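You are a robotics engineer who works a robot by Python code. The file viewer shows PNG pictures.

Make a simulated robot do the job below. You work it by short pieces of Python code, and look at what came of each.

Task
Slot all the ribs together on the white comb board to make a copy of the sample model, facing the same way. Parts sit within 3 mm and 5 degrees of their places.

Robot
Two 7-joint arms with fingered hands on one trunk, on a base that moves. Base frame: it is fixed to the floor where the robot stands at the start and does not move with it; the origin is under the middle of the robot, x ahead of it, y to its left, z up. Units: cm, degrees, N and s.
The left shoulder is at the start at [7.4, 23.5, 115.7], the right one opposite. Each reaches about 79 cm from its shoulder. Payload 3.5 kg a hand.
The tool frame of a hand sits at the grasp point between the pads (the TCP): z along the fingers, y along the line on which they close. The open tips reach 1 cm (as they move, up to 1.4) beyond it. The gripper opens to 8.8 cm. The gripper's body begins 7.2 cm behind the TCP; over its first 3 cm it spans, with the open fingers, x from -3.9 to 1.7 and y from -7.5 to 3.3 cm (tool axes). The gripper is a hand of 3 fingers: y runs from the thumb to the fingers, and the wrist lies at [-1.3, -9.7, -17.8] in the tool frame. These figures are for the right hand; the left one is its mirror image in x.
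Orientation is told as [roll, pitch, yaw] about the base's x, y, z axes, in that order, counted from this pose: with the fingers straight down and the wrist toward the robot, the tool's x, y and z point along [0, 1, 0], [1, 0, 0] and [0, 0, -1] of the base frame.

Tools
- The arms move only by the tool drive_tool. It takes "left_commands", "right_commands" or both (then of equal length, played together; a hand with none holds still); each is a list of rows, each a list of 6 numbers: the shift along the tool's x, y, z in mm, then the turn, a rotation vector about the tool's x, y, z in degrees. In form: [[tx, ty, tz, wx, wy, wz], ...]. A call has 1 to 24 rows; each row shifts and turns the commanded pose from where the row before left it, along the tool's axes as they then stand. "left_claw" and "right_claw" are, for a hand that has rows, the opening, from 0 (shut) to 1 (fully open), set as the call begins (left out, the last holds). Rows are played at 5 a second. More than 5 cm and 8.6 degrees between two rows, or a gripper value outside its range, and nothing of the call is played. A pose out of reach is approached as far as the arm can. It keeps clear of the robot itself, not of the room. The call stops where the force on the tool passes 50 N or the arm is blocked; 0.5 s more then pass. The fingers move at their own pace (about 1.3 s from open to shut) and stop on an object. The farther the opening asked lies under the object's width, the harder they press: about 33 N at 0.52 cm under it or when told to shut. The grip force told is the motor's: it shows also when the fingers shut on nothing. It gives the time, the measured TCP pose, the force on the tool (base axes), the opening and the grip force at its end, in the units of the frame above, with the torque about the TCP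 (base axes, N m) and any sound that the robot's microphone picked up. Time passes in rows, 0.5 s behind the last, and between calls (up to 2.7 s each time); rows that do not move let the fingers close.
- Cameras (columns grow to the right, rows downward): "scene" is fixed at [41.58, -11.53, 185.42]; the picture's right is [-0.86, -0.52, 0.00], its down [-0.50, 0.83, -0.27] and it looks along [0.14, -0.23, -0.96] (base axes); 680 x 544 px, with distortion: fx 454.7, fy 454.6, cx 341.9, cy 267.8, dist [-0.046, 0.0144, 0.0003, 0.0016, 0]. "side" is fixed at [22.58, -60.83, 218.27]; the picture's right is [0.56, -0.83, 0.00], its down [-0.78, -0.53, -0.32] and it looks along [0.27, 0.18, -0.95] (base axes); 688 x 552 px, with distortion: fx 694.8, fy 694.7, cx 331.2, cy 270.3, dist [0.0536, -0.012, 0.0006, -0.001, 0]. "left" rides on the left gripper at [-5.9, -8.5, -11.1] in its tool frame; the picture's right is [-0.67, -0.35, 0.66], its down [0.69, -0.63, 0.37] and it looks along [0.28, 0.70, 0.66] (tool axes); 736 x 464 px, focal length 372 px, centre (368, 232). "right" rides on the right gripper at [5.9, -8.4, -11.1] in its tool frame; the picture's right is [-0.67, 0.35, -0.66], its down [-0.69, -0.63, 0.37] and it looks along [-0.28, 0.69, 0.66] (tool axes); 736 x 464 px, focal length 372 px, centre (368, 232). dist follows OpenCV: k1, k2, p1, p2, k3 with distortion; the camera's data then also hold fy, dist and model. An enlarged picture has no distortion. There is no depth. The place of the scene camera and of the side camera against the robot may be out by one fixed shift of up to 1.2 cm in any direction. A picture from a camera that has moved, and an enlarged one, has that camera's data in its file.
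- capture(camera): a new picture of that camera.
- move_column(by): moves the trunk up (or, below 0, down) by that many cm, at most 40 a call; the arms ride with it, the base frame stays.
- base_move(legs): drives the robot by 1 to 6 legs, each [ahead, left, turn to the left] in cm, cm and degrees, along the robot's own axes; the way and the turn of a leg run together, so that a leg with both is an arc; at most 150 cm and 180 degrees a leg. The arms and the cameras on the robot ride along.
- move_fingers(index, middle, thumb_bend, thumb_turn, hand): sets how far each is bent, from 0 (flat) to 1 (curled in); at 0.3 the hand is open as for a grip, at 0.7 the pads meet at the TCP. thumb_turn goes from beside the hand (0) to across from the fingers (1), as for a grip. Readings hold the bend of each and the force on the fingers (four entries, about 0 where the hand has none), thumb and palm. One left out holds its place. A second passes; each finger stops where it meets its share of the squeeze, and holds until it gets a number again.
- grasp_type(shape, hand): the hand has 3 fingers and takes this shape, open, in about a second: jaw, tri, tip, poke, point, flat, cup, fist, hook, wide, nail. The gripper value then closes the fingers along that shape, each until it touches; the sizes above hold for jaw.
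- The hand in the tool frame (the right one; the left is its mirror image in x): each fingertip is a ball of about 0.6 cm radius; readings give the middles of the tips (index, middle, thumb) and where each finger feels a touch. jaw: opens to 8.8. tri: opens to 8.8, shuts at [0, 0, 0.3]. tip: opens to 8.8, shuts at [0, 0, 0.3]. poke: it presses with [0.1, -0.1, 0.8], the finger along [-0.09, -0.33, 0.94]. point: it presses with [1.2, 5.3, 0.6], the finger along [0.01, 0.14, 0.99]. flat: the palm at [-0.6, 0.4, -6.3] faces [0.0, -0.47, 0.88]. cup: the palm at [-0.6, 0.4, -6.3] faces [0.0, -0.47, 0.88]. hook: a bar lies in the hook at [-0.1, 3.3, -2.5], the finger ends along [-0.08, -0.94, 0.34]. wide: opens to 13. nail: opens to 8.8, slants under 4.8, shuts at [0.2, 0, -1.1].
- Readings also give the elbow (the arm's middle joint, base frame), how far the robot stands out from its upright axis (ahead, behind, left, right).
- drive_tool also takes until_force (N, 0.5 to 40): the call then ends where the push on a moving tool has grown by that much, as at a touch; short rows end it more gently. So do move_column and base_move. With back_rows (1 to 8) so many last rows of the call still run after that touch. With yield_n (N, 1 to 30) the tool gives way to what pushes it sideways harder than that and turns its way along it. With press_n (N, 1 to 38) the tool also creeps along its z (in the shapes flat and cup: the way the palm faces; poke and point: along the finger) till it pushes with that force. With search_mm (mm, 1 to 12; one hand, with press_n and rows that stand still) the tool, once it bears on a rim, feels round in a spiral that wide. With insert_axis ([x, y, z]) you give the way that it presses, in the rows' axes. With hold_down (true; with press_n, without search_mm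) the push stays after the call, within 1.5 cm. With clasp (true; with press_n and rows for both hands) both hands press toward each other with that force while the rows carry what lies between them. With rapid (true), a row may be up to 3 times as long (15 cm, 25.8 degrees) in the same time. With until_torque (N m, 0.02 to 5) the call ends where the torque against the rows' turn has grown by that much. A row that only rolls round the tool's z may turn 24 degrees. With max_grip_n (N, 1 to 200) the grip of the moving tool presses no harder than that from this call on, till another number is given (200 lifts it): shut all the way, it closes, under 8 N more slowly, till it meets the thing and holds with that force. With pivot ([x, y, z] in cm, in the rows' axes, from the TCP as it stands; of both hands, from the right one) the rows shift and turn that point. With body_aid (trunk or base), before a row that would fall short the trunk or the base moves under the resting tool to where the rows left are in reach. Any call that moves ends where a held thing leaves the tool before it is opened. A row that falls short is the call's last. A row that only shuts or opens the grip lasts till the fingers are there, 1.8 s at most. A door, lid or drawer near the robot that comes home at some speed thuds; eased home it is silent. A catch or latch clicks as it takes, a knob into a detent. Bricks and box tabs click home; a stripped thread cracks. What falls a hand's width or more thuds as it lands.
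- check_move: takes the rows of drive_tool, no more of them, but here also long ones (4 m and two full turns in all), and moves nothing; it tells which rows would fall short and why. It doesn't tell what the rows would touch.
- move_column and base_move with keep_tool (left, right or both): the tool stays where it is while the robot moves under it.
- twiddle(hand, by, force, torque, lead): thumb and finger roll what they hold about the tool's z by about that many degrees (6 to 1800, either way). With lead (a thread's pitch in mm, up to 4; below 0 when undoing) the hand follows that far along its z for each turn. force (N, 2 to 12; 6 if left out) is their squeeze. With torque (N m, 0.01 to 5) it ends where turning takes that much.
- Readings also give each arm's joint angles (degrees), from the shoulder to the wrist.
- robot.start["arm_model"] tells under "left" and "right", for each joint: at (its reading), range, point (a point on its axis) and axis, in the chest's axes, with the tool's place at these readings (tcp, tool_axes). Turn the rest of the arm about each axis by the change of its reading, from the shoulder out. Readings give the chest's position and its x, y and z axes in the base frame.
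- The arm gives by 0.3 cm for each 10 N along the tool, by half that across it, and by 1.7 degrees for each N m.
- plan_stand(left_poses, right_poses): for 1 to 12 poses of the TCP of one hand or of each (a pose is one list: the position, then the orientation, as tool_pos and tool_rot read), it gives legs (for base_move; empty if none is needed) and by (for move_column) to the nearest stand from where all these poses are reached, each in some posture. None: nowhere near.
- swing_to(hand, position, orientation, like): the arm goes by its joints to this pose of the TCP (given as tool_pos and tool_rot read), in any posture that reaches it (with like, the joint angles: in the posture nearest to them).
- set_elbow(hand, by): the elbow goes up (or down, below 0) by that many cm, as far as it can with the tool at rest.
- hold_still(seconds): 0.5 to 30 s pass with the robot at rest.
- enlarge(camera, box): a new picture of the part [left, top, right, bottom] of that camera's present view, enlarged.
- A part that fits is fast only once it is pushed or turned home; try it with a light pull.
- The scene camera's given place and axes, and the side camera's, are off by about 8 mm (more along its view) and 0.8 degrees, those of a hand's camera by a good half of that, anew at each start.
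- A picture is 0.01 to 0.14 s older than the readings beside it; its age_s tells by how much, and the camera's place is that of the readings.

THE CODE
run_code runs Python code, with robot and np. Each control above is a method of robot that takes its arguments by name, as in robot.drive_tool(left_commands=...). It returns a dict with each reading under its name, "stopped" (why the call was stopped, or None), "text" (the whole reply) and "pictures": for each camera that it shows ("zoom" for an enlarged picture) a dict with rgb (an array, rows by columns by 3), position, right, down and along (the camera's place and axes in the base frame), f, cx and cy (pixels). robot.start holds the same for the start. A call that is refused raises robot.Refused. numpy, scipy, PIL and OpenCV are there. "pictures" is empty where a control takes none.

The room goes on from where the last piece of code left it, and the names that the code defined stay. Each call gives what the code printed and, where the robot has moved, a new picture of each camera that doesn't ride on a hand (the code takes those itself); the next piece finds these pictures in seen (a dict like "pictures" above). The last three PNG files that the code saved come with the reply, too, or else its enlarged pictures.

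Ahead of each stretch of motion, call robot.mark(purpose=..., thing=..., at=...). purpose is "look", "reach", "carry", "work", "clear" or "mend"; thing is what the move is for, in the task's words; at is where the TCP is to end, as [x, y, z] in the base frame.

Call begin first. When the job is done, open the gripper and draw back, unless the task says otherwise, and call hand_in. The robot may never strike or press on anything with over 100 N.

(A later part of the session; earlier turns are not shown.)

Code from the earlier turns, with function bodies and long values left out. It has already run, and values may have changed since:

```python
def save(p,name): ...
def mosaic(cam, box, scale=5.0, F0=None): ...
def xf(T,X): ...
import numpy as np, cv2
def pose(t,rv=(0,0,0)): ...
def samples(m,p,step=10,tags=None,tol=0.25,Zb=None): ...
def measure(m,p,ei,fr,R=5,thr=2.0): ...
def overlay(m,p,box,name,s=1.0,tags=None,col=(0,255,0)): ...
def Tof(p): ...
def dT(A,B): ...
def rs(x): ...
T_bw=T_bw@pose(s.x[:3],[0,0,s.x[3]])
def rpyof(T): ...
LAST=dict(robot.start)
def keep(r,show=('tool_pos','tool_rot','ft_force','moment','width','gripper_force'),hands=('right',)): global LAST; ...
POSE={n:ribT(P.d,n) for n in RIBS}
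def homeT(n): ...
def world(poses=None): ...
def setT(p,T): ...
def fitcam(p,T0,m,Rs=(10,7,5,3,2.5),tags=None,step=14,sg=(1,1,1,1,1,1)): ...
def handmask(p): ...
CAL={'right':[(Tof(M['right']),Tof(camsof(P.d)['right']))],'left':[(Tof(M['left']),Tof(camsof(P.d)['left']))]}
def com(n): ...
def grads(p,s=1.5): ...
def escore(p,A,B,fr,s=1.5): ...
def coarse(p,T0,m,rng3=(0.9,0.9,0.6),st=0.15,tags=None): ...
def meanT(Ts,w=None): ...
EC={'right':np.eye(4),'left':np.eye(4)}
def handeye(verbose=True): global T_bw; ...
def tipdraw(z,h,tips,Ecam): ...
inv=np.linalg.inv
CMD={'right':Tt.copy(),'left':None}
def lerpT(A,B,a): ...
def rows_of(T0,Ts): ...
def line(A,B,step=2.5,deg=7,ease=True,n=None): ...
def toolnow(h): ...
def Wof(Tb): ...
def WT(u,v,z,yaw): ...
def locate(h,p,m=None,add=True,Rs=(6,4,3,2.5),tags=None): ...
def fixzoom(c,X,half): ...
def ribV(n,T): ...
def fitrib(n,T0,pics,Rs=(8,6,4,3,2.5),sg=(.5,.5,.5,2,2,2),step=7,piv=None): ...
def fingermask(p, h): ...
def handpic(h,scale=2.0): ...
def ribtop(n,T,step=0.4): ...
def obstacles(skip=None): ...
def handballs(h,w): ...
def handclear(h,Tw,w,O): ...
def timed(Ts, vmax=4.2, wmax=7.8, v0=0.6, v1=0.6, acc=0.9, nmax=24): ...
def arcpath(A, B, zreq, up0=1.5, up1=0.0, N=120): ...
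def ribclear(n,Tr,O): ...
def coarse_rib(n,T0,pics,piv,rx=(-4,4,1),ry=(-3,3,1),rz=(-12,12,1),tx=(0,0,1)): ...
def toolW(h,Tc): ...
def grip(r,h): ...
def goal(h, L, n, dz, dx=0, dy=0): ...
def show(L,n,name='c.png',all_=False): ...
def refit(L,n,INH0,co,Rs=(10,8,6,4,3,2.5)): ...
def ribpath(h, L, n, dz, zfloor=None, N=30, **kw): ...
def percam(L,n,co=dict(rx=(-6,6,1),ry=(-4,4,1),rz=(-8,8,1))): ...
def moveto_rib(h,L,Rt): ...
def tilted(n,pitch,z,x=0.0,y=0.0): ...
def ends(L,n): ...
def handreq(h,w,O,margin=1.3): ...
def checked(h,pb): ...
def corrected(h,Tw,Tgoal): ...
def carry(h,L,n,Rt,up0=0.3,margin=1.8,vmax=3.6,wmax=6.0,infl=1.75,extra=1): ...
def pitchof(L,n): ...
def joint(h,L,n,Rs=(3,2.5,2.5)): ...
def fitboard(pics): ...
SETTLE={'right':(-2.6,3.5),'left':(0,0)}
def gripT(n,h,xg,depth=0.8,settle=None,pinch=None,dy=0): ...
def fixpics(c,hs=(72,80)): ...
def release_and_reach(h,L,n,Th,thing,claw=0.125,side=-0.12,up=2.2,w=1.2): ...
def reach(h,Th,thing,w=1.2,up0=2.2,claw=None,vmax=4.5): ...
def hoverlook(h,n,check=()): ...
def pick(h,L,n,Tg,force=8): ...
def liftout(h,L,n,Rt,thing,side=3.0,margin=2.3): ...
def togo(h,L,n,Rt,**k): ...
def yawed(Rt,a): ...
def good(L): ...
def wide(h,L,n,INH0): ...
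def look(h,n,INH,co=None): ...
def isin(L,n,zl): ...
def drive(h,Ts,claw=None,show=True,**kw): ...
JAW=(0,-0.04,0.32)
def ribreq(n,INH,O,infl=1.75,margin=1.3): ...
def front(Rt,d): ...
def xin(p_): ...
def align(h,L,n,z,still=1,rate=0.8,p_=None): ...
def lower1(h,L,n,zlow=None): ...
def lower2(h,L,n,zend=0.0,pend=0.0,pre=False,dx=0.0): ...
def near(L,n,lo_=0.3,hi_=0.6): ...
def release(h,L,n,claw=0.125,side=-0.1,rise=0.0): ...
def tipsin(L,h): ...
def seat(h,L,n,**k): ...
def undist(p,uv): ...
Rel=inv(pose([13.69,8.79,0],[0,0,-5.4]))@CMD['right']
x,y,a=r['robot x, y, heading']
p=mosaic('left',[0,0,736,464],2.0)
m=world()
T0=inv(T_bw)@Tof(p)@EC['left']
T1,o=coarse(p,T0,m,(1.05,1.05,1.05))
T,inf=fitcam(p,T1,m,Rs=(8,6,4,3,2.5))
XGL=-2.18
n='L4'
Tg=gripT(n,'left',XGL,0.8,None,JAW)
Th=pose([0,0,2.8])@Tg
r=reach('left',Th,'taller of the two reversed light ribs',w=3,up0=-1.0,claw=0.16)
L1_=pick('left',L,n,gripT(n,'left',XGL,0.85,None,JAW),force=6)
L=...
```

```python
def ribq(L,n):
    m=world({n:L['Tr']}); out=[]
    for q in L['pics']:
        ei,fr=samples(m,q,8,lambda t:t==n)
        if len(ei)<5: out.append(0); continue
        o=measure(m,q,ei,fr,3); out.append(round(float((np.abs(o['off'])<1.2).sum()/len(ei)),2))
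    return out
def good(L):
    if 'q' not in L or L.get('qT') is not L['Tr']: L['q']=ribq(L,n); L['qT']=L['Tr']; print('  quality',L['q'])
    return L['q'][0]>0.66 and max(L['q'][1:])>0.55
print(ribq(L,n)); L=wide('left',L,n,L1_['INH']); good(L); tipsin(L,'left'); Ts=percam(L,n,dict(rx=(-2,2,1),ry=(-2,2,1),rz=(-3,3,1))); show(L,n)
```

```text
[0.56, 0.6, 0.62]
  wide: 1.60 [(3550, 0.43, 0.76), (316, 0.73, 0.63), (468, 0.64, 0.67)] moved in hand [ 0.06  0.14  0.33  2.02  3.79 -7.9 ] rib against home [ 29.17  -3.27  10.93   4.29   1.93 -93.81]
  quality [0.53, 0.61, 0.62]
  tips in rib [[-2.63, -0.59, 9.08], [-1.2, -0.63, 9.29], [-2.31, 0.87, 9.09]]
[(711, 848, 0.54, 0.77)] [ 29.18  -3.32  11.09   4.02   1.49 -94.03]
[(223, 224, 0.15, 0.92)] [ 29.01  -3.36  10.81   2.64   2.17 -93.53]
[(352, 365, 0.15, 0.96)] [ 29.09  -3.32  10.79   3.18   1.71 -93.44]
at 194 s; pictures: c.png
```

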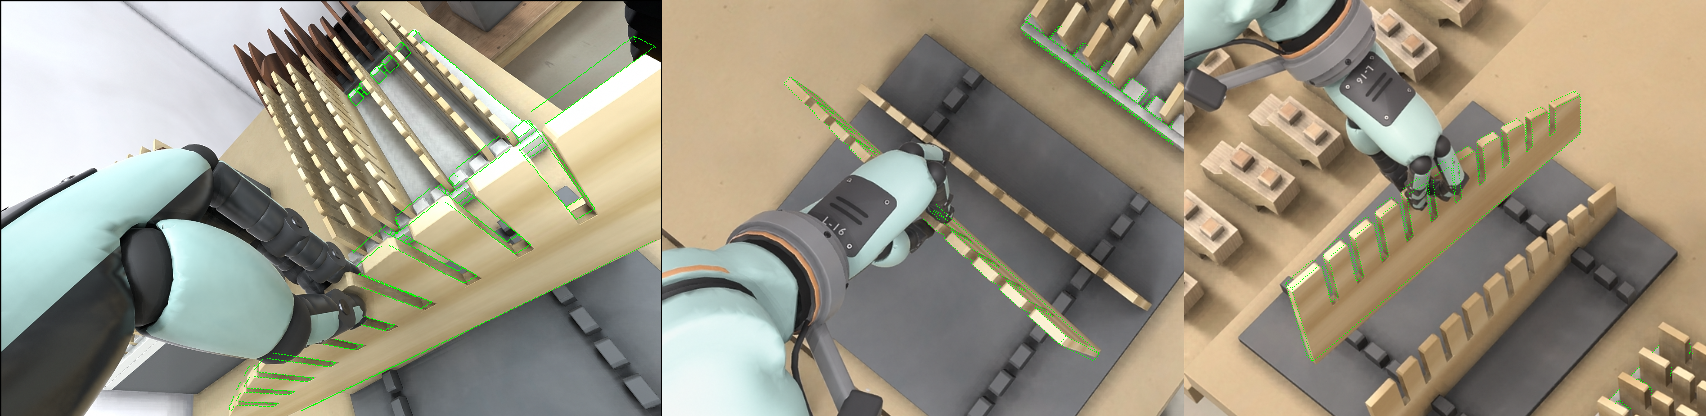

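```python
def bestfit(h,n,T1,pics,Tw):
    C=[]
    Ta,inf,sd=fitrib(n,T1,pics[1:],Rs=(6,4,3)); Ta,inf,sd=fitrib(n,Ta,pics,Rs=(4,3))
    La=joint(h,dict(Tw=Tw,Tr=Ta,pics=pics),n); qa=ribq(La,n); C.append((sum(qa),La,qa))
    if min(qa)<0.62 or qa[0]<0.72:
        Tb,inf,sd=fitrib(n,T1,pics,Rs=(8,6,4,3)); Lb=joint(h,dict(Tw=Tw,Tr=Tb,pics=pics),n); qb=ribq(Lb,n); C.append((sum(qb),Lb,qb))
    s,L,q=max(C,key=lambda c:c[0]); L['q']=q; L['qT']=L['Tr']; return L
def good(L):
    if L.get('qT') is not L['Tr']: L['q']=ribq(L,n); L['qT']=L['Tr']; print('  quality',L['q'])
    return L['q'][0]>0.62 and max(L['q'][1:])>0.55
def look(h,n,INH,co=None):
    p=handpic(h); T0=inv(T_bw)@CMD[h]@INH; m=world({n:T0})
    Tc,ci=fitcam(p,inv(T_bw)@Tof(p)@EC[h],m,Rs=(8,6,4,3),step=12,tags=lambda t:t!=n,sg=(.3,.3,.3,.4,.4,.4)); q=setT(p,Tc); Tw=toolW(h,Tc)
    T0=Tw@INH; pics=[q]+fixpics(xf(T0,[0,0,4])); piv=xf(inv(INH),[0,0,0.3]); Pv=pose(piv)
    T1,o=coarse_rib(n,T0,pics,piv,**(co or dict(rx=(-4,4,1),ry=(-3,3,1),rz=(-6,6,1)))); L=bestfit(h,n,T1,pics,Tw)
    if not good(L):
        T1,o=coarse_rib(n,T0,pics,piv,rx=(-10,10,2),ry=(-8,8,2),rz=(-18,18,1.5)); T1,o=coarse_rib(n,T1,pics,piv,rx=(-2,2,1),ry=(-2,2,1),rz=(-1.5,1.5,.75),tx=(-.2,.2,.2))
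        L2=bestfit(h,n,T1,pics,Tw)
        if sum(L2['q'])>sum(L['q']): L=L2
    CAL[h].append((Tof(p),Tof(L['pics'][0])))
    print('  look q',L['q'],'tool',np.r_[L['Tw'][:3,3],rpyof(L['Tw'])].round(2),'moved in hand',dT(INH@Pv,L['INH']@Pv).round(2),'\n  rib against home',dT(homeT(n),L['Tr']).round(2))
    return L
L=bestfit('left',n,Ts[2],L['pics'],L['Tw']); print(L['q'],dT(homeT(n),L['Tr']).round(2)); tipsin(L,'left')
L2_=togo('left',L,n,tilted(n,3.0,10.3),infl=2.4,margin=1.8)
if L2_: L=L2_; tipsin(L,'left'); print(LAST['left_joint angles'])
show(L,n)
```

```text
[0.71, 0.86, 0.9] [ 29.05  -3.37  10.81   2.77   1.72 -93.67]
  tips in rib [[-2.59, -0.64, 9.39], [-1.16, -0.68, 9.58], [-2.26, 0.82, 9.42]]
20 rib clear [3.7, 3.4, 3.1, 3.1, 3.5, 4.3, 5.0, 5.5, 5.7, 5.8, 5.1, 4.5, 4.1, 4.0, 3.7, 3.4, 3.0, 2.2, 1.9, 1.8] hand clear 9.1
left ft_force=[0.7, -0.3, -1.1] moment=[0.01, -0.06, 0.0] width=0.0 gripper_force=6.4 stopped= None
  at [ 0.26 -1.32 21.89 -0.53 -2.61 11.02] off cmd [ 0.14  0.06 -0.25  0.23  0.02 -0.27] rows 22 t 199.2
  ff [5.7, 1.7, 0.0, 0.0, 6.8, 0.1] tips [[-0.53, 0.33, 0.46], [0.9, 0.62, 0.3], [0.0, -0.87, 0.24]] touch [[-0.47, 0.01, 0.41], [1.04, 0.31, 0.23], [-0.1, -0.53, 0.16]]
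  look q [0.93, 0.74, 0.67] tool [ 0.19 -1.37 21.79 -0.47 -2.59 10.92] moved in hand [-0.05 -0.03 -0.15  2.05  1.27  3.55] 
  rib against home [-0.03  0.55 10.93  2.58  4.36  3.59]
  ends against home (along, across, up): [[0.03, -0.34, 11.96], [-0.1, 1.43, 9.9]]
  tips in rib [[-2.58, -0.62, 9.49], [-1.14, -0.7, 9.77], [-2.21, 0.66, 9.62]]
[106.2, 24.7, -70.6, 91.0, 101.7, -121.5, 137.7]
at 199 s; pictures: scene, side, c.png
```

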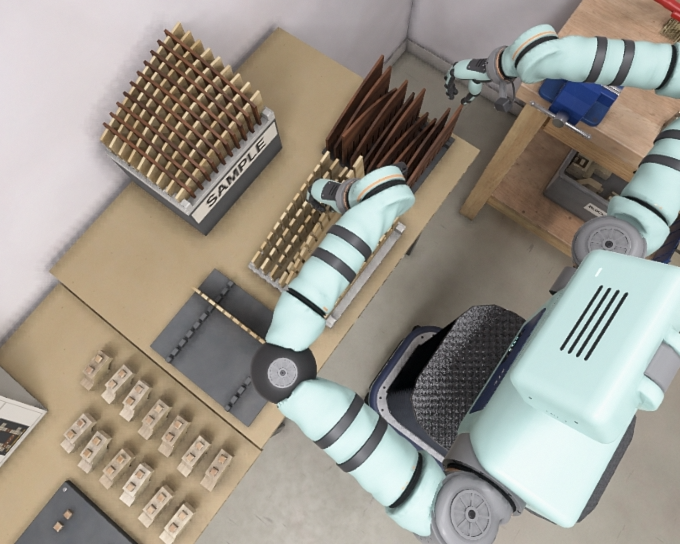

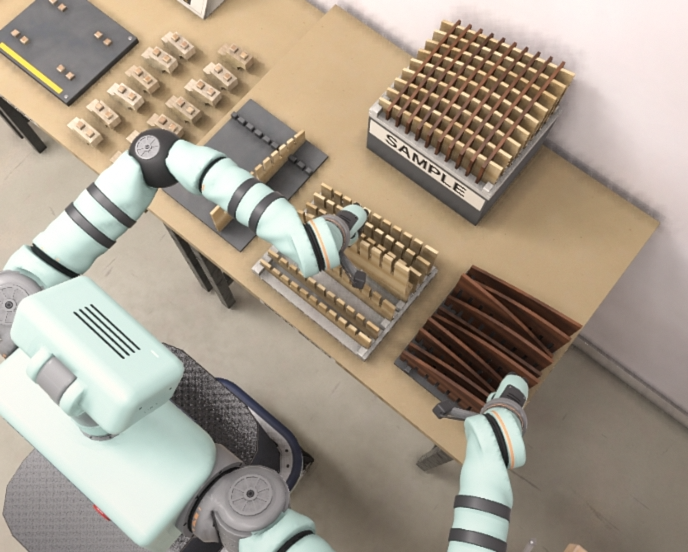

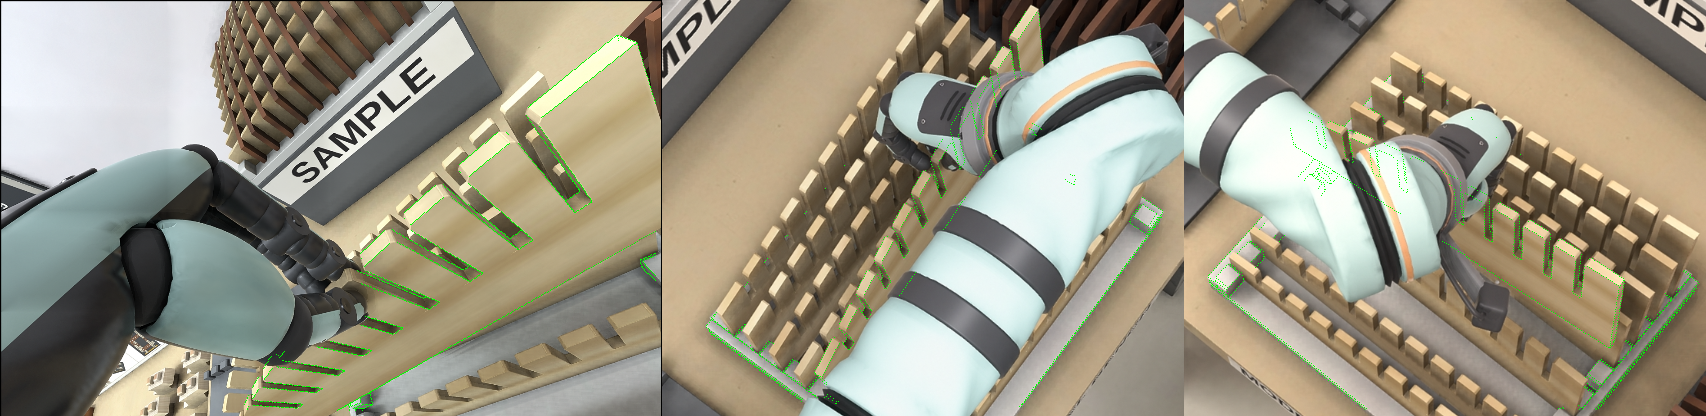

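```python
def descend(h,L,n,z,p_=None,frac=0.45,vmax=1.5):
    p_=pitchof(L,n) if p_ is None else p_; Tg=moveto_rib(h,L,tilted(n,p_,z,xin(p_)+0.06*np.sign(-p_))); A=CMD[h].copy(); Ts=[]
    for a in np.linspace(0,1,40):
        b=min(1,a/frac); T=lerpT(A,Tg,b*(2-b)); T[2,3]=A[2,3]*(1-a)+Tg[2,3]*a; Ts.append(T)
    pb=timed(Ts,vmax=vmax,wmax=1.6,v0=0.4,v1=0.3,acc=0.4); O=obstacles(n)
    print('clear',[round(float(ribclear(n,inv(T_bw)@T@inv(A)@T_bw@L['Tr'],O)),1) for T in pb])
    r=drive(h,pb+[pb[-1]]); grip(r,h); L=look(h,n,L['INH'],co=dict(rx=(-3,3,1),ry=(-2,2,1),rz=(-5,5,1))); ends(L,n); return L
L=descend('left',L,n,2.3); tipsin(L,'left'); show(L,n)
```

```text
clear [1.5, 1.6, 1.6, 1.7, 1.8, 1.8, 1.5, 0.8, 0.5]
left ft_force=[-0.4, 0.1, -0.7] moment=[-0.02, -0.02, -0.01] width=0.0 gripper_force=6.0 stopped= None
  at [ 0.32 -1.23 14.3  -1.02 -5.65  7.5 ] off cmd [ 0.28  0.14 -0.22 -0.12 -0.03 -0.21] rows 10 t 201.4
  ff [6.0, 1.2, 0.0, 0.0, 6.9, 0.0] tips [[-0.37, 0.46, 0.42], [0.9, 0.73, 0.35], [0.0, -0.86, 0.25]] touch [[-0.42, -0.07, 0.44], [0.98, 0.3, 0.36], [-0.02, -0.49, 0.3]]
  look q [0.84, 0.87, 0.84] tool [ 0.16 -1.2  14.22 -1.14 -5.46  7.47] moved in hand [ 0.02  0.03 -0.02 -0.68  1.47 -1.31] 
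  rib against home [-0.1  -0.14  3.28 -0.94  6.04 -1.31]
  ends against home (along, across, up): [[-0.02, 0.18, 4.73], [-0.18, -0.47, 1.83]]
  tips in rib [[-2.41, -0.76, 9.56], [-1.13, -0.83, 9.77], [-2.25, 0.61, 9.64]]
at 201 s; pictures: scene, side, c.png
```

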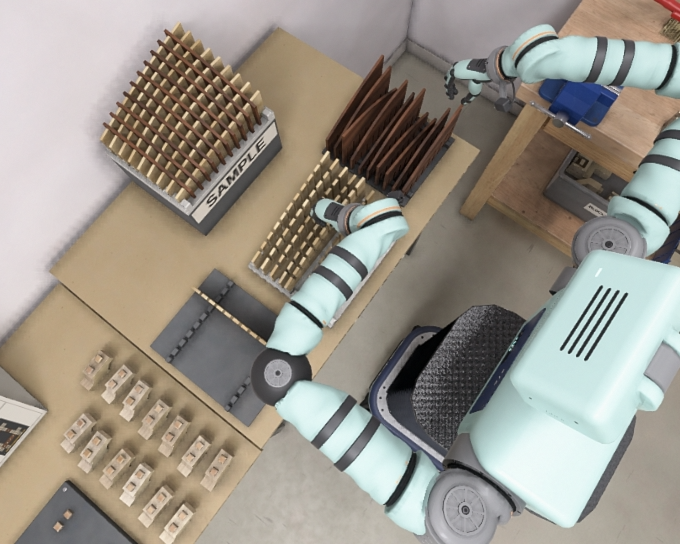

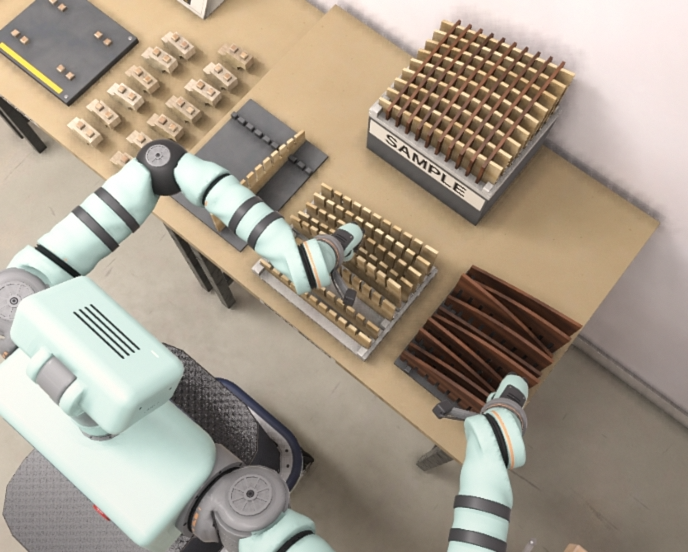

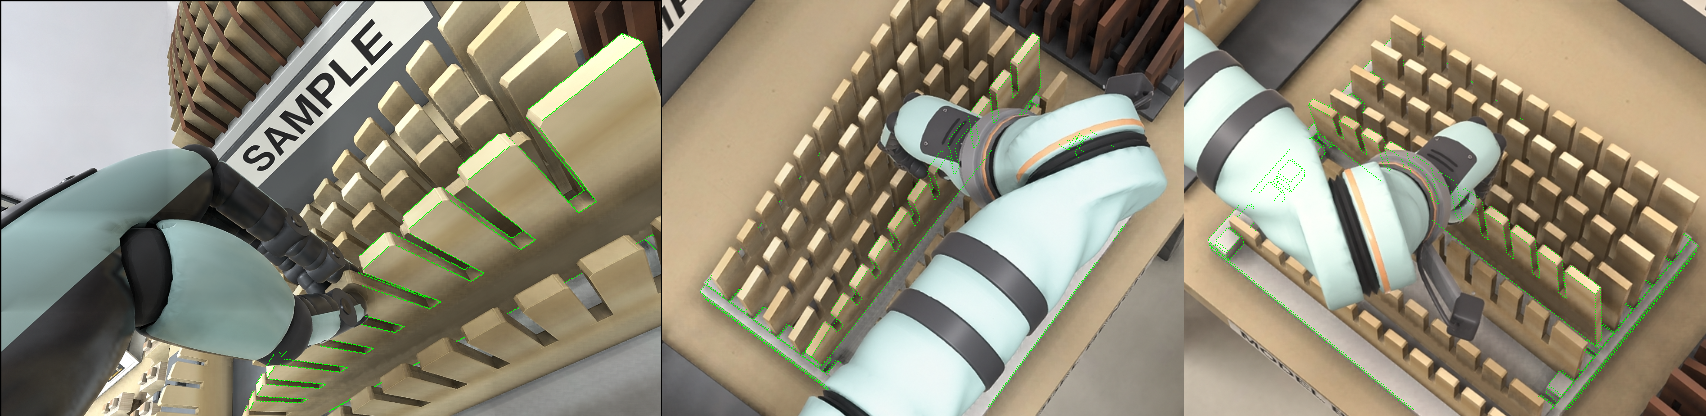

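```python
O=obstacles(n)
print([(z,round(handclear('left',pose([0,0,z])@homeT(n)@inv(L['INH']),0.1,O),2),round(handclear('left',pose([0,0,z])@homeT(n)@inv(L['INH']),1.0,O),2)) for z in (0,0.3,0.6,0.9,1.2)])
L=align('left',L,n,2.05,rate=0.5)
if near(L,n): L=lower1('left',L,n)
show(L,n)
```

```text
[(0, np.float64(-0.21), np.float64(-0.47)), (0.3, np.float64(-0.07), np.float64(-0.4)), (0.6, np.float64(0.06), np.float64(-0.27)), (0.9, np.float64(0.2), np.float64(-0.13)), (1.2, np.float64(0.35), np.float64(0.02))]
left ft_force=[0.3, 0.4, -0.8] moment=[0.0, 0.02, 0.01] width=0.0 gripper_force=6.1 stopped= None
  at [ 0.22 -1.07 14.62 -0.77 -4.85  8.48] off cmd [ 0.4   0.01 -0.32 -0.32  0.06  0.05] rows 5 t 202.5
  ff [6.0, 1.4, 0.0, 0.0, 7.2, 0.0] tips [[-0.37, 0.46, 0.42], [0.88, 0.67, 0.44], [0.1, -0.84, 0.34]] touch [[-0.43, 0.12, 0.36], [1.04, 0.31, 0.38], [0.03, -0.41, 0.37]]
  look q [0.83, 0.83, 0.82] tool [ 0.2  -1.16 14.46 -0.82 -4.66  8.43] moved in hand [ 0.02 -0.03 -0.02  0.03  0.55 -1.73] 
  rib against home [-0.1  -0.1   3.49 -0.21  6.39 -2.01]
  ends against home (along, across, up): [[-0.01, 0.38, 5.02], [-0.2, -0.59, 1.95]]
at 203 s; pictures: scene, side, c.png
```

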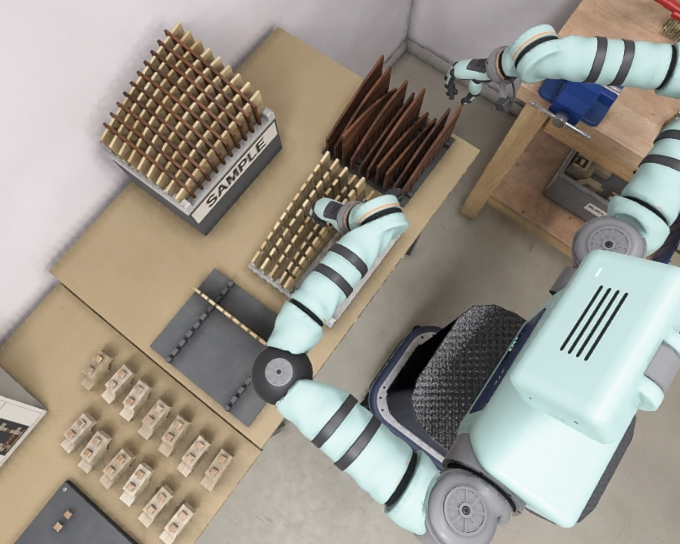

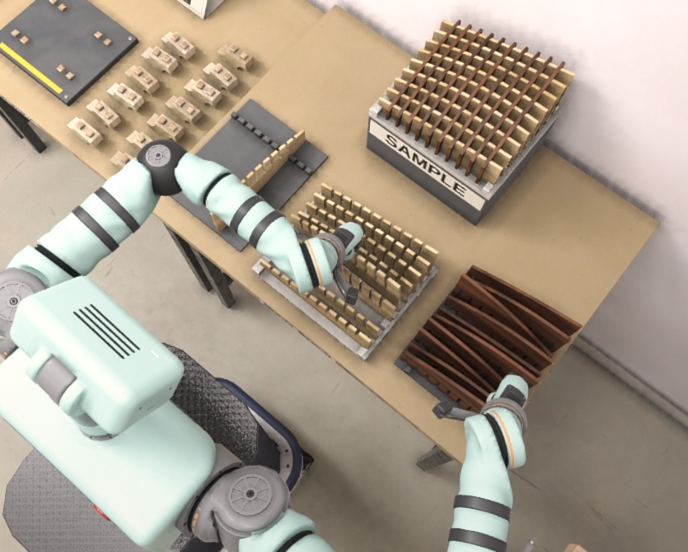

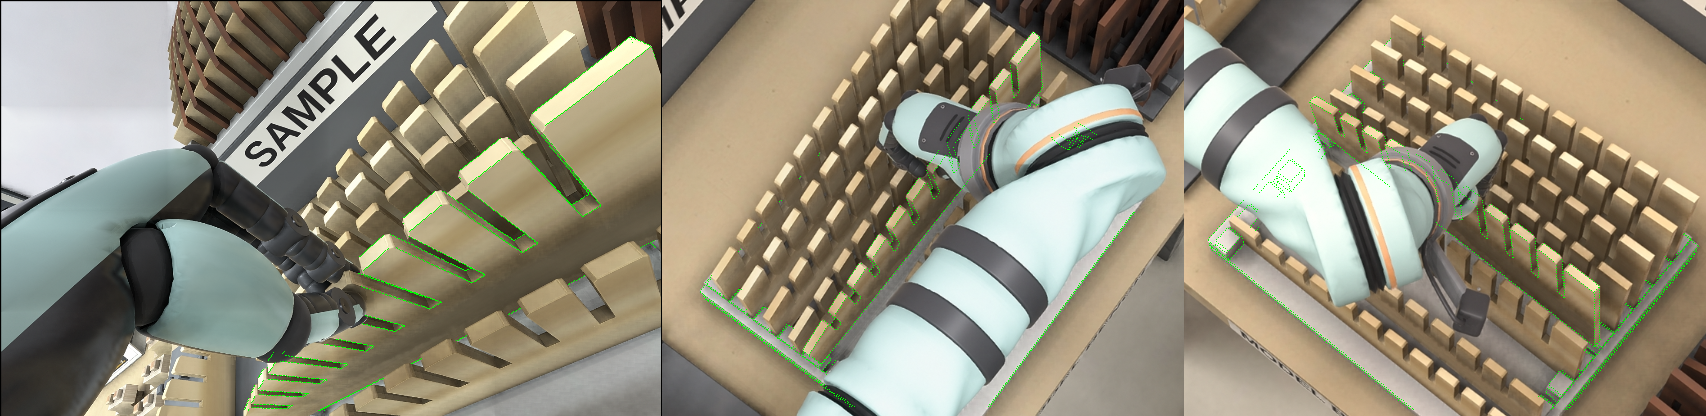

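```python
L=align('left',L,n,2.05,rate=0.6)
if near(L,n): L=lower1('left',L,n)
show(L,n)
```

```text
left ft_force=[0.2, 0.9, -1.3] moment=[0.0, 0.02, 0.0] width=0.0 gripper_force=5.7 stopped= None
  at [ 0.3  -1.1  14.6  -0.92 -4.12 10.36] off cmd [ 0.29  0.08 -0.2   0.1  -0.16  0.16] rows 5 t 203.6
  ff [5.9, 1.4, 0.0, 0.0, 7.1, 0.1] tips [[-0.37, 0.46, 0.42], [0.88, 0.67, 0.44], [0.1, -0.84, 0.34]] touch [[-0.42, 0.16, 0.42], [1.02, 0.23, 0.26], [0.02, -0.47, 0.29]]
  look q [0.84, 0.82, 0.77] tool [ 0.19 -1.13 14.54 -0.83 -4.01 10.3 ] moved in hand [ 0.   -0.01 -0.01 -0.17  0.09 -0.19] 
  rib against home [-0.11  0.01  3.55  0.14  6.6  -0.29]
  ends against home (along, across, up): [[-0.02, 0.07, 5.14], [-0.2, -0.06, 1.97]]
  ends against home (along, across, up): [[-0.02, 0.07, 5.14], [-0.2, -0.06, 1.97]]
left ft_force=[-1.2, 0.1, -0.4] moment=[0.05, -0.01, 0.0] width=0.0 gripper_force=6.3 stopped= None
  at [ 0.16 -0.95 12.94 -1.05 -4.28 10.68] off cmd [ 0.39 -0.02 -0.37  0.06 -0.26  0.14] rows 9 t 205.9
  ff [5.0, 2.1, 0.0, 0.0, 6.7, 0.0] tips [[-0.5, 0.42, 0.44], [0.88, 0.67, 0.44], [0.1, -0.84, 0.34]] touch [[-0.38, 0.18, 0.43], [1.01, 0.36, 0.39], [0.0, -0.36, 0.34]]
  look q [0.82, 0.78, 0.82] tool [ 0.08 -1.07 12.8  -1.09 -4.19 10.78] moved in hand [ 0.02 -0.04  0.02  0.64 -6.06  0.9 ] 
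  rib against home [0.96 0.19 1.98 0.59 0.76 1.01]
  ends against home (along, across, up): [[0.97, -0.05, 2.17], [0.96, 0.44, 1.8]]
at 206 s; pictures: scene, side, c.png
```

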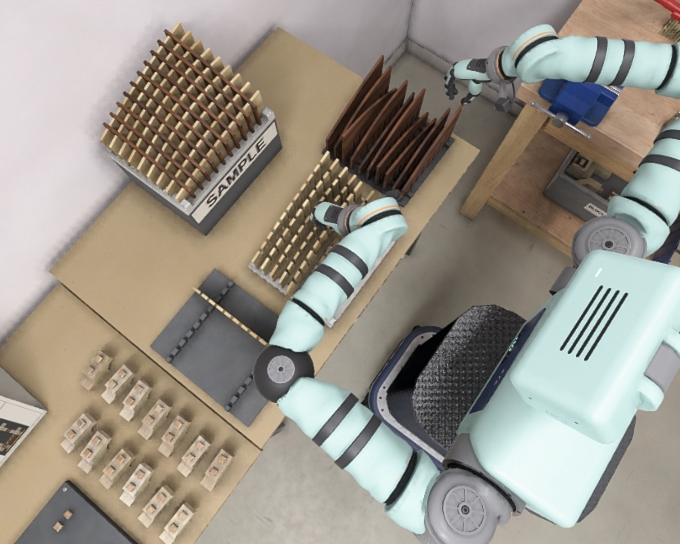

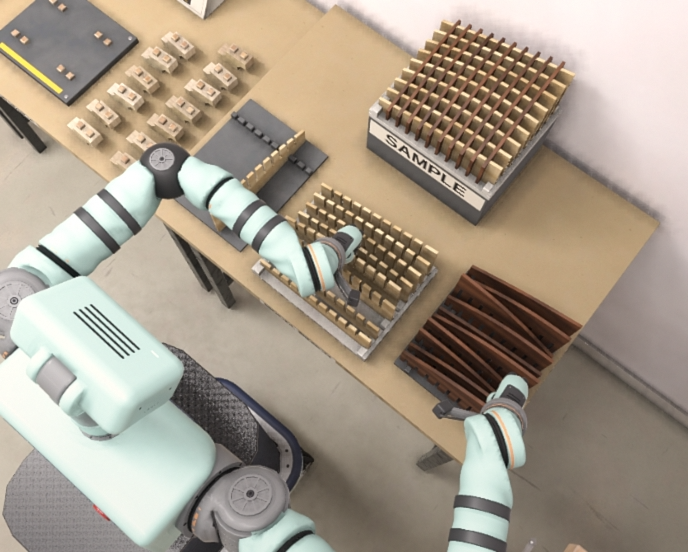

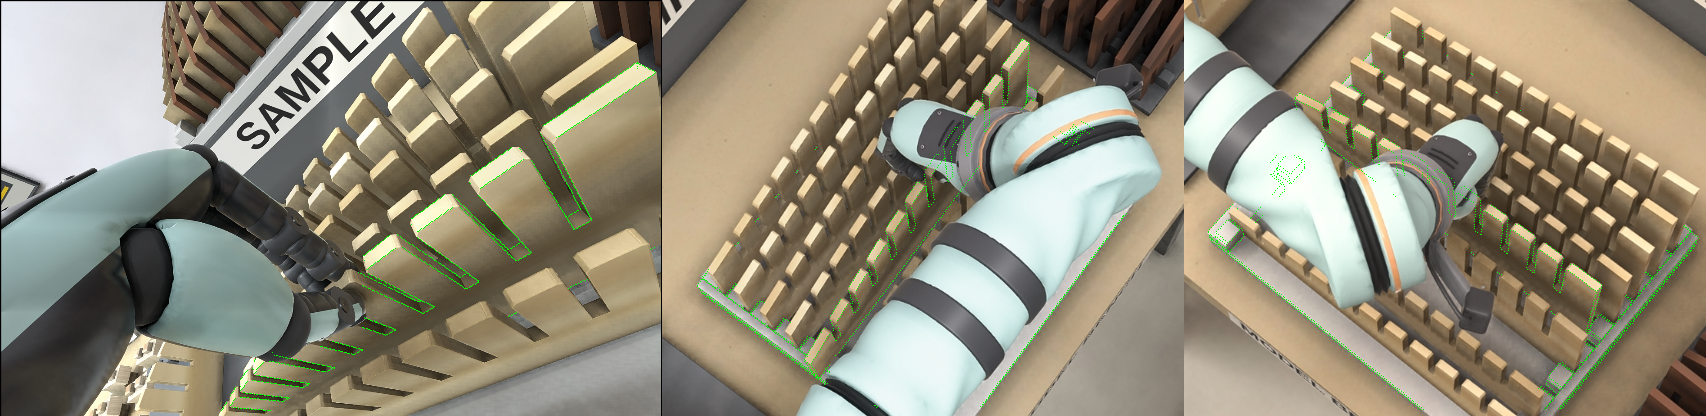

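```python
robot.mark(purpose='mend',thing='reversed light rib that landed on a tooth',at=list((T_bw@homeT(n)@inv(L['INH']))[:3,3].round(1)))
Tg=moveto_rib('left',L,tilted(n,1.0,2.3,-0.05)); A=CMD['left'].copy(); Ts=[]
for a,b in ((0,0.6),(0.1,1),(0.3,1),(0.55,1),(0.8,1),(0.95,1),(1,1),(1,1)):
    T=lerpT(A,Tg,a); T[2,3]=A[2,3]+b*(Tg[2,3]-A[2,3]); Ts.append(T)
r=drive('left',Ts); grip(r,'left'); L=look('left',n,L['INH'],co=dict(rx=(-2,2,1),ry=(-2,6,1),rz=(-4,4,1))); ends(L,n); tipsin(L,'left'); show(L,n)
```

```text
left ft_force=[-0.3, -0.8, -0.6] moment=[-0.01, 0.01, 0.03] width=0.0 gripper_force=5.6 stopped= None
  at [ 0.31 -2.11 13.47 -1.24 -4.63  9.99] off cmd [ 0.19  0.03 -0.32  0.25 -0.09 -0.15] rows 8 t 207.9
  ff [5.6, 2.2, 0.0, 0.0, 7.2, 0.0] tips [[-0.52, 0.39, 0.34], [0.97, 0.63, 0.4], [-0.06, -0.87, 0.36]] touch [[-0.5, 0.07, 0.41], [1.04, 0.3, 0.32], [-0.04, -0.46, 0.26]]
  look q [0.89, 0.82, 0.8] tool [ 0.2  -2.12 13.34 -1.27 -4.63  9.93] moved in hand [-0.04  0.03 -0.02 -0.95  1.7   2.55] 
  rib against home [-0.43 -0.08  2.45 -0.81  2.56  2.72]
  ends against home (along, across, up): [[-0.4, -0.73, 3.07], [-0.46, 0.57, 1.83]]
  tips in rib [[-2.6, -0.64, 9.68], [-1.09, -0.7, 9.68], [-2.3, 0.66, 9.58]]
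at 208 s; pictures: scene, side, c.png
```

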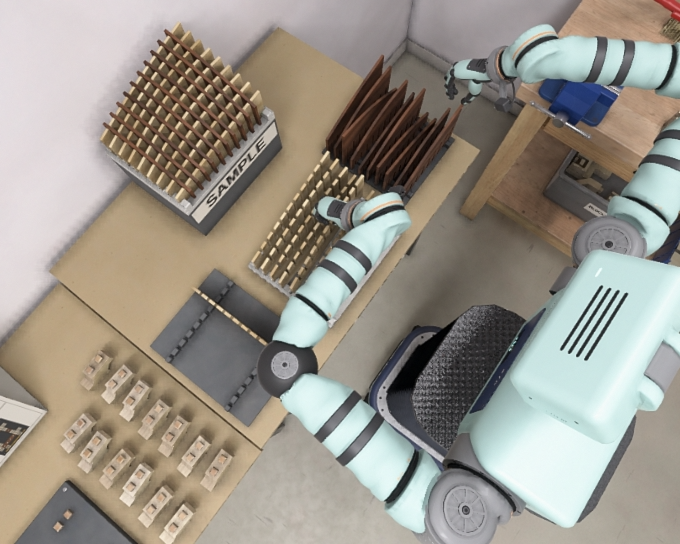

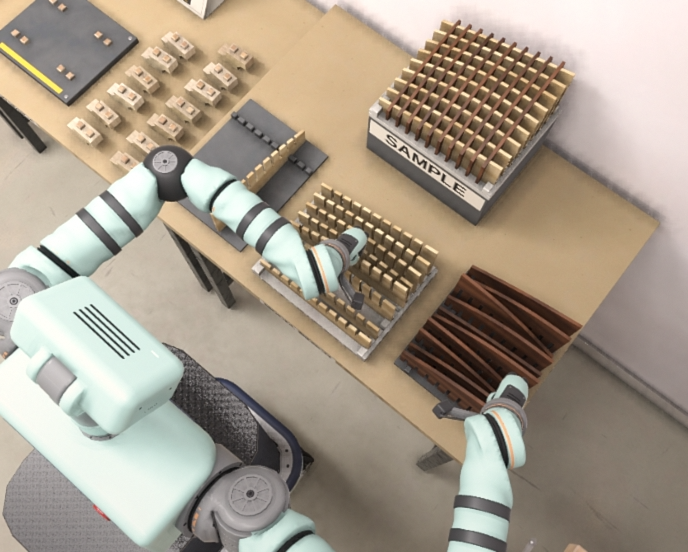

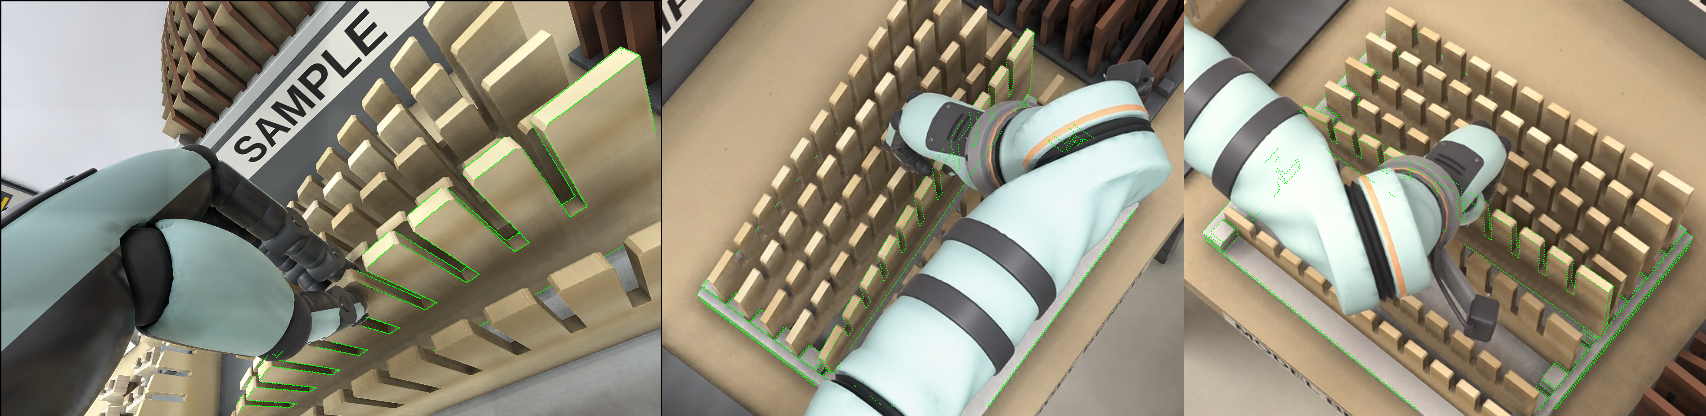

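```python
Rt=homeT(n)@pose([0,0,0],[0,0,-0.5])@inv(homeT(n))@tilted(n,pitchof(L,n),1.35,-0.15); Tg=moveto_rib('left',L,Rt); A=CMD['left'].copy(); Ts=[]
for a,b in ((0.1,0),(0.25,0),(0.42,0.05),(0.58,0.15),(0.72,0.3),(0.84,0.48),(0.93,0.66),(1,0.84),(1,1)):
    T=lerpT(A,Tg,a); T[2,3]=A[2,3]+b*(Tg[2,3]-A[2,3]); Ts.append(T)
r=drive('left',Ts,until_force=3); grip(r,'left'); L=look('left',n,L['INH'],co=dict(rx=(-2,2,1),ry=(-3,3,1),rz=(-4,4,1))); ends(L,n); show(L,n)
```

```text
left ft_force=[0.8, -0.5, -0.8] moment=[0.03, 0.01, 0.03] width=0.0 gripper_force=6.3 stopped= None
  at [ 0.27 -1.76 12.94 -1.09 -4.02  6.82] off cmd [ 0.26  0.04 -0.27  0.12 -0.04 -0.22] rows 9 t 210.1
  ff [5.8, 1.9, 0.1, 0.0, 7.2, 0.1] tips [[-0.52, 0.39, 0.34], [0.97, 0.63, 0.4], [-0.06, -0.86, 0.21]] touch [[-0.48, 0.08, 0.16], [1.01, 0.21, 0.31], [-0.02, -0.5, 0.29]]
  look q [0.86, 0.81, 0.8] tool [ 0.17 -1.79 12.79 -1.11 -4.04  6.8 ] moved in hand [ 0.    0.04  0.03  0.73  1.39 -0.25] 
  rib against home [-0.32  0.12  1.9   0.6   3.88 -0.66]
  ends against home (along, across, up): [[-0.29, 0.27, 2.83], [-0.35, -0.03, 0.96]]
at 210 s; pictures: scene, side, c.png
```

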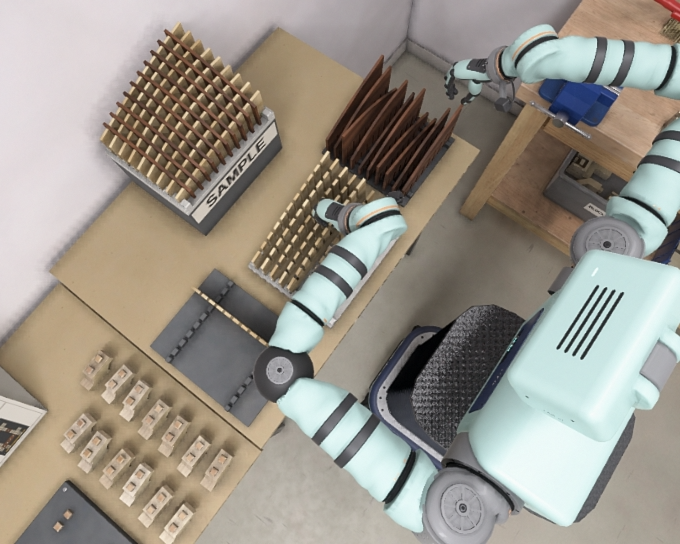

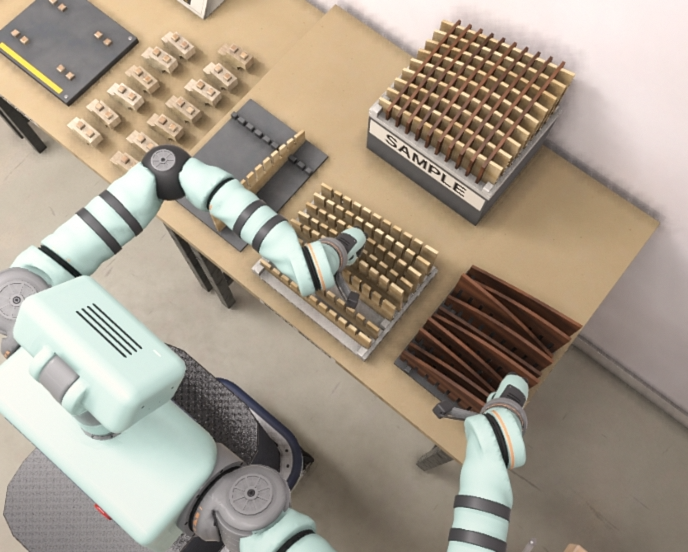

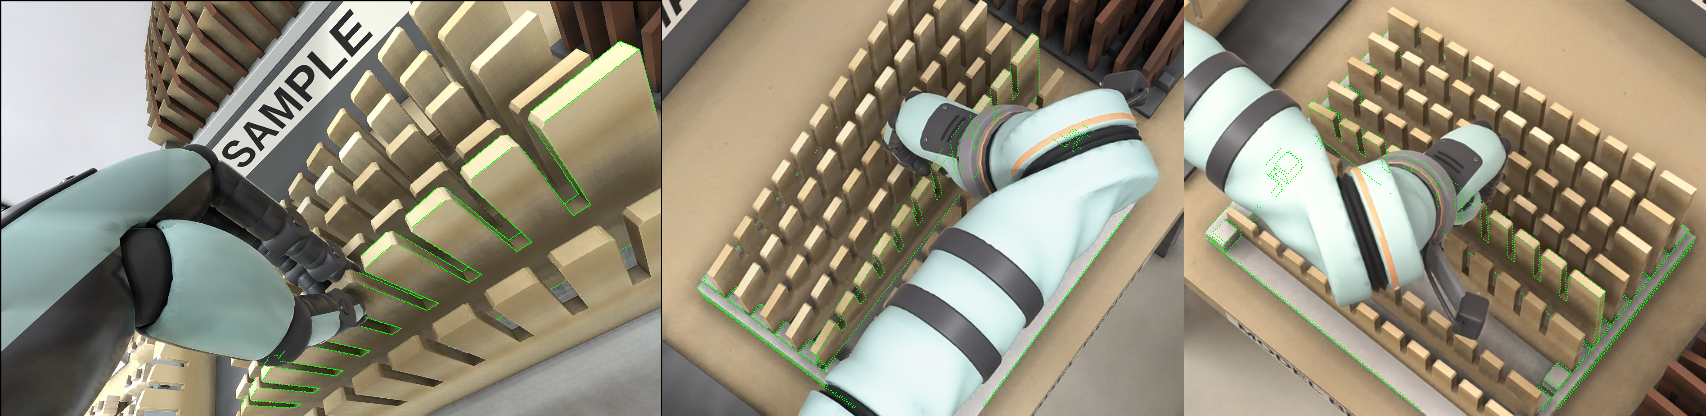

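```python
L=lower2('left',L,n,pend=1.6); show(L,n)
```

```text
ends against home (along, across, up): [[-0.29, 0.27, 2.83], [-0.35, -0.03, 0.96]]
left ft_force=[-0.4, 0.3, -1.1] moment=[-0.02, -0.04, -0.04] width=0.0 gripper_force=5.9 stopped= None
  at [ 0.41 -1.9  11.43  1.22 -5.25  7.14] off cmd [ 0.17  0.14 -0.32 -0.25  0.06 -0.06] rows 9 t 212.2
  ff [5.0, 2.4, 0.0, 0.0, 6.7, 0.0] tips [[-0.52, 0.39, 0.34], [0.97, 0.63, 0.4], [-0.06, -0.86, 0.21]] touch [[-0.43, 0.12, 0.42], [1.08, 0.28, 0.27], [0.0, -0.45, 0.35]]
  look q [0.85, 0.78, 0.79] tool [ 0.22 -1.8  11.38  1.18 -5.09  7.12] moved in hand [-0.   -0.03  0.    0.63  0.6   0.15] 
  rib against home [-0.01  0.03  0.53  0.46  2.08 -0.03]
  ends against home (along, across, up): [[0.0, 0.04, 1.04], [-0.02, 0.03, 0.03]]
at 212 s; pictures: scene, side, c.png
```

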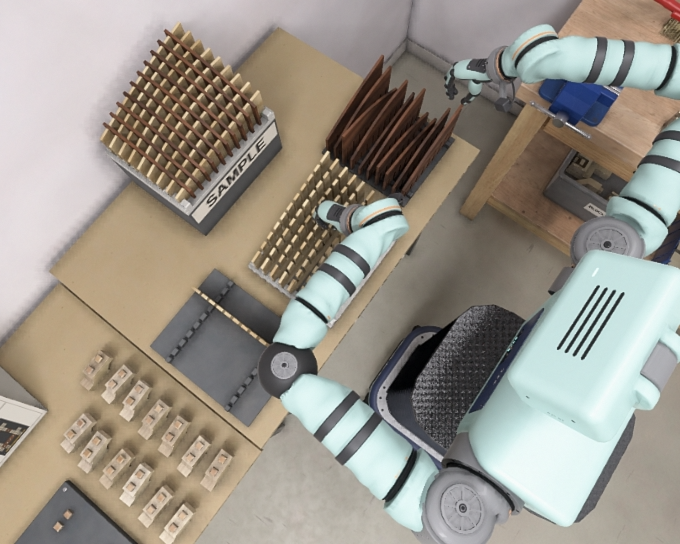

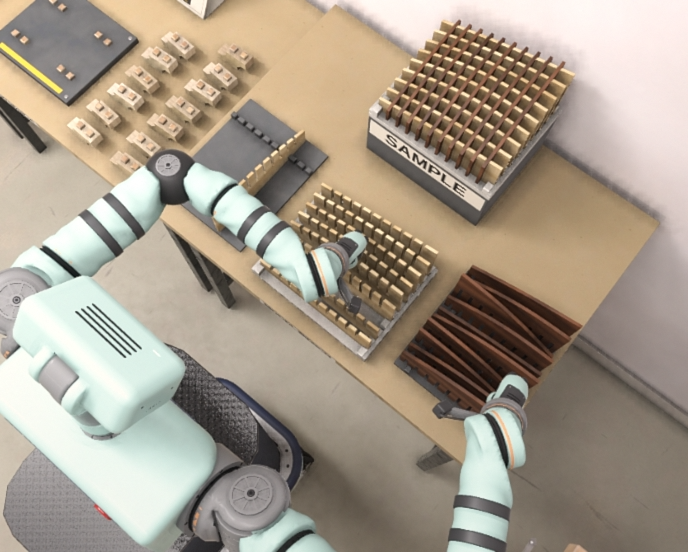

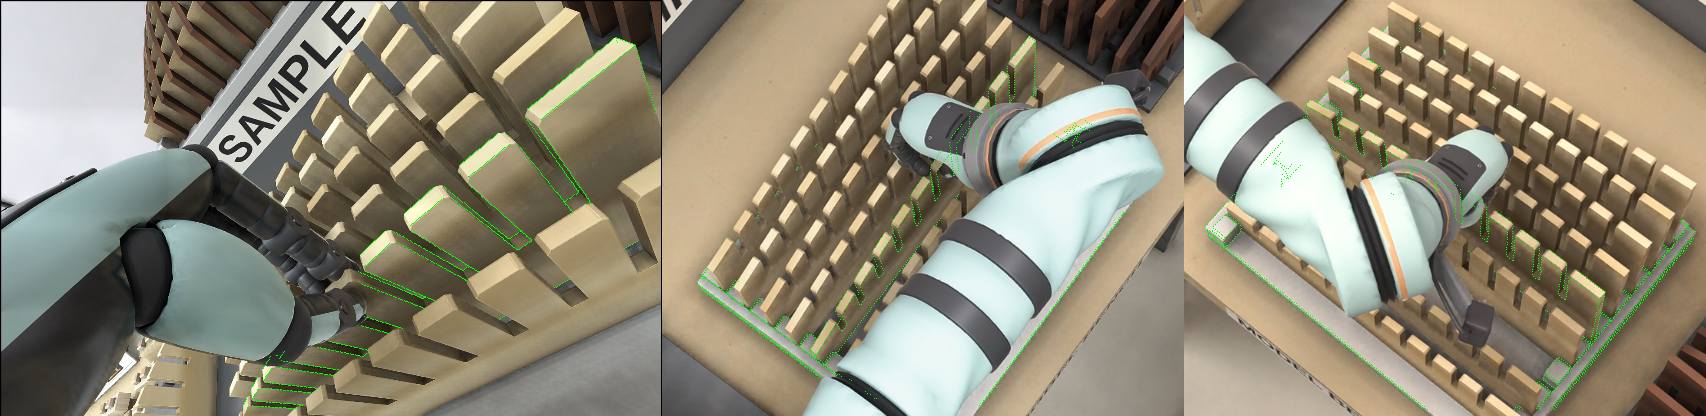

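```python
import inspect
print(n); L=look('left',n,L['INH'],co=dict(rx=(-2,2,1),ry=(-2,2,1),rz=(-2,2,1))); ends(L,n); tipsin(L,'left'); show(L,n)
print(LAST['left_fingertips'],LAST.get('left_finger forces'))
```

```text
L4
  look q [0.85, 0.79, 0.81] tool [ 0.22 -1.8  11.38  1.18 -5.09  7.12] moved in hand [ 0.  0. -0. -0.  0.  0.] 
  rib against home [-0.01  0.03  0.53  0.46  2.08 -0.03]
  ends against home (along, across, up): [[-0.0, 0.04, 1.04], [-0.02, 0.03, 0.03]]
  tips in rib [[-2.6, -0.65, 9.64], [-1.09, -0.71, 9.69], [-2.3, 0.65, 9.67]]
[[-0.52, 0.39, 0.34], [0.97, 0.63, 0.4], [-0.06, -0.86, 0.21]] [5.0, 2.4, 0.0, 0.0, 6.7, 0.0]
at 212 s; pictures: c.png
```

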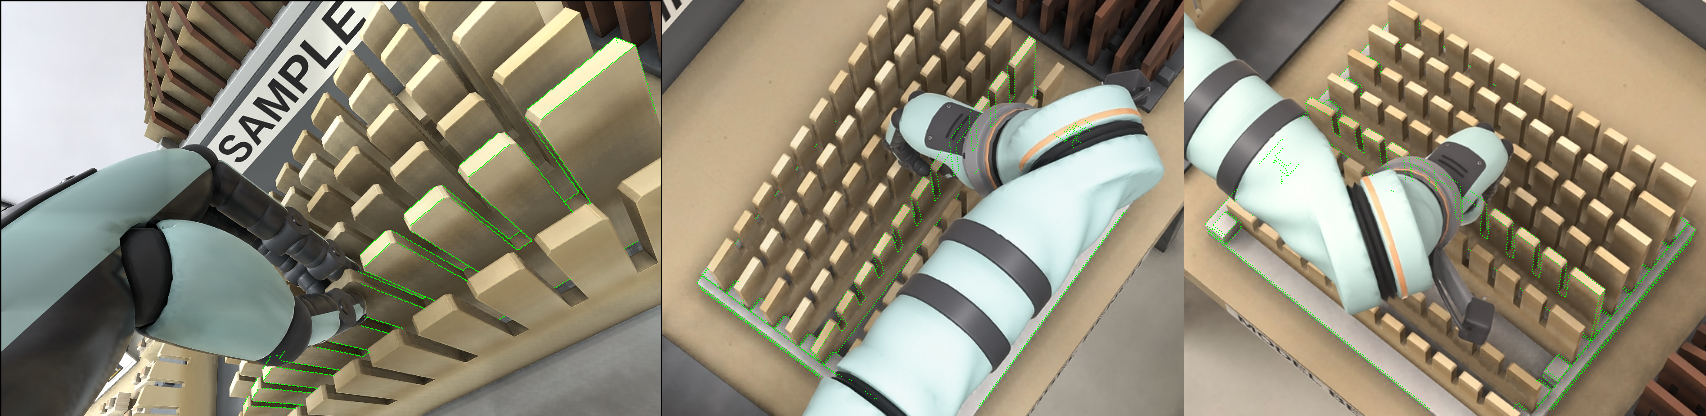

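```python
r=release('left',L,n,side=-0.15,rise=0.9,claw=0.125)
print(LAST['left_width'] if 'left_width' in LAST else [k for k in LAST])
Tk,inf,sd=fitrib('L4',homeT('L4'),fixpics(xf(homeT('L4'),[0,0,5])),Rs=(8,5,3,2.5)); print(inf,dT(homeT('L4'),Tk).round(2))
print(POSE['L6'].round(2))
Tg=gripT('L6','left',XGL,0.8,None,JAW); print(np.r_[Tg[:3,3],rpyof(Tg)].round(2), handclear('left',Tg,1.2,obstacles('L6')))
```

```text
left ft_force=[-0.3, 0.6, -0.3] moment=[0.03, 0.0, 0.05] width=1.03 gripper_force=0.0 stopped= None
  at [ 0.2  -1.84 12.2   1.09 -5.16  7.18] off cmd [ 0.25  0.07 -0.21 -0.16 -0.07 -0.09] rows 4 t 214.2
  ff [0.0, 0.0, 0.0, 0.0, 0.0, 0.0] tips [[-0.51, 1.14, 0.45], [0.98, 1.13, 0.43], [0.03, -1.13, 0.22]] touch None
1.03
[(199, 224, 0.18, 0.86), (202, 214, 0.19, 0.82)] [ 0.06  0.    0.05  0.07 -0.02 -0.11]
[[ 1.   -0.   -0.    3.99]
 [ 0.    1.    0.   25.7 ]
 [ 0.   -0.    1.    0.47]
 [ 0.    0.    0.    1.  ]]
[  1.81  25.68   8.49   0.    -2.3  -87.  ] 5.946134565974772
at 214 s; pictures: scene, side, 1145_zoom.png, 1146_zoom.png
```

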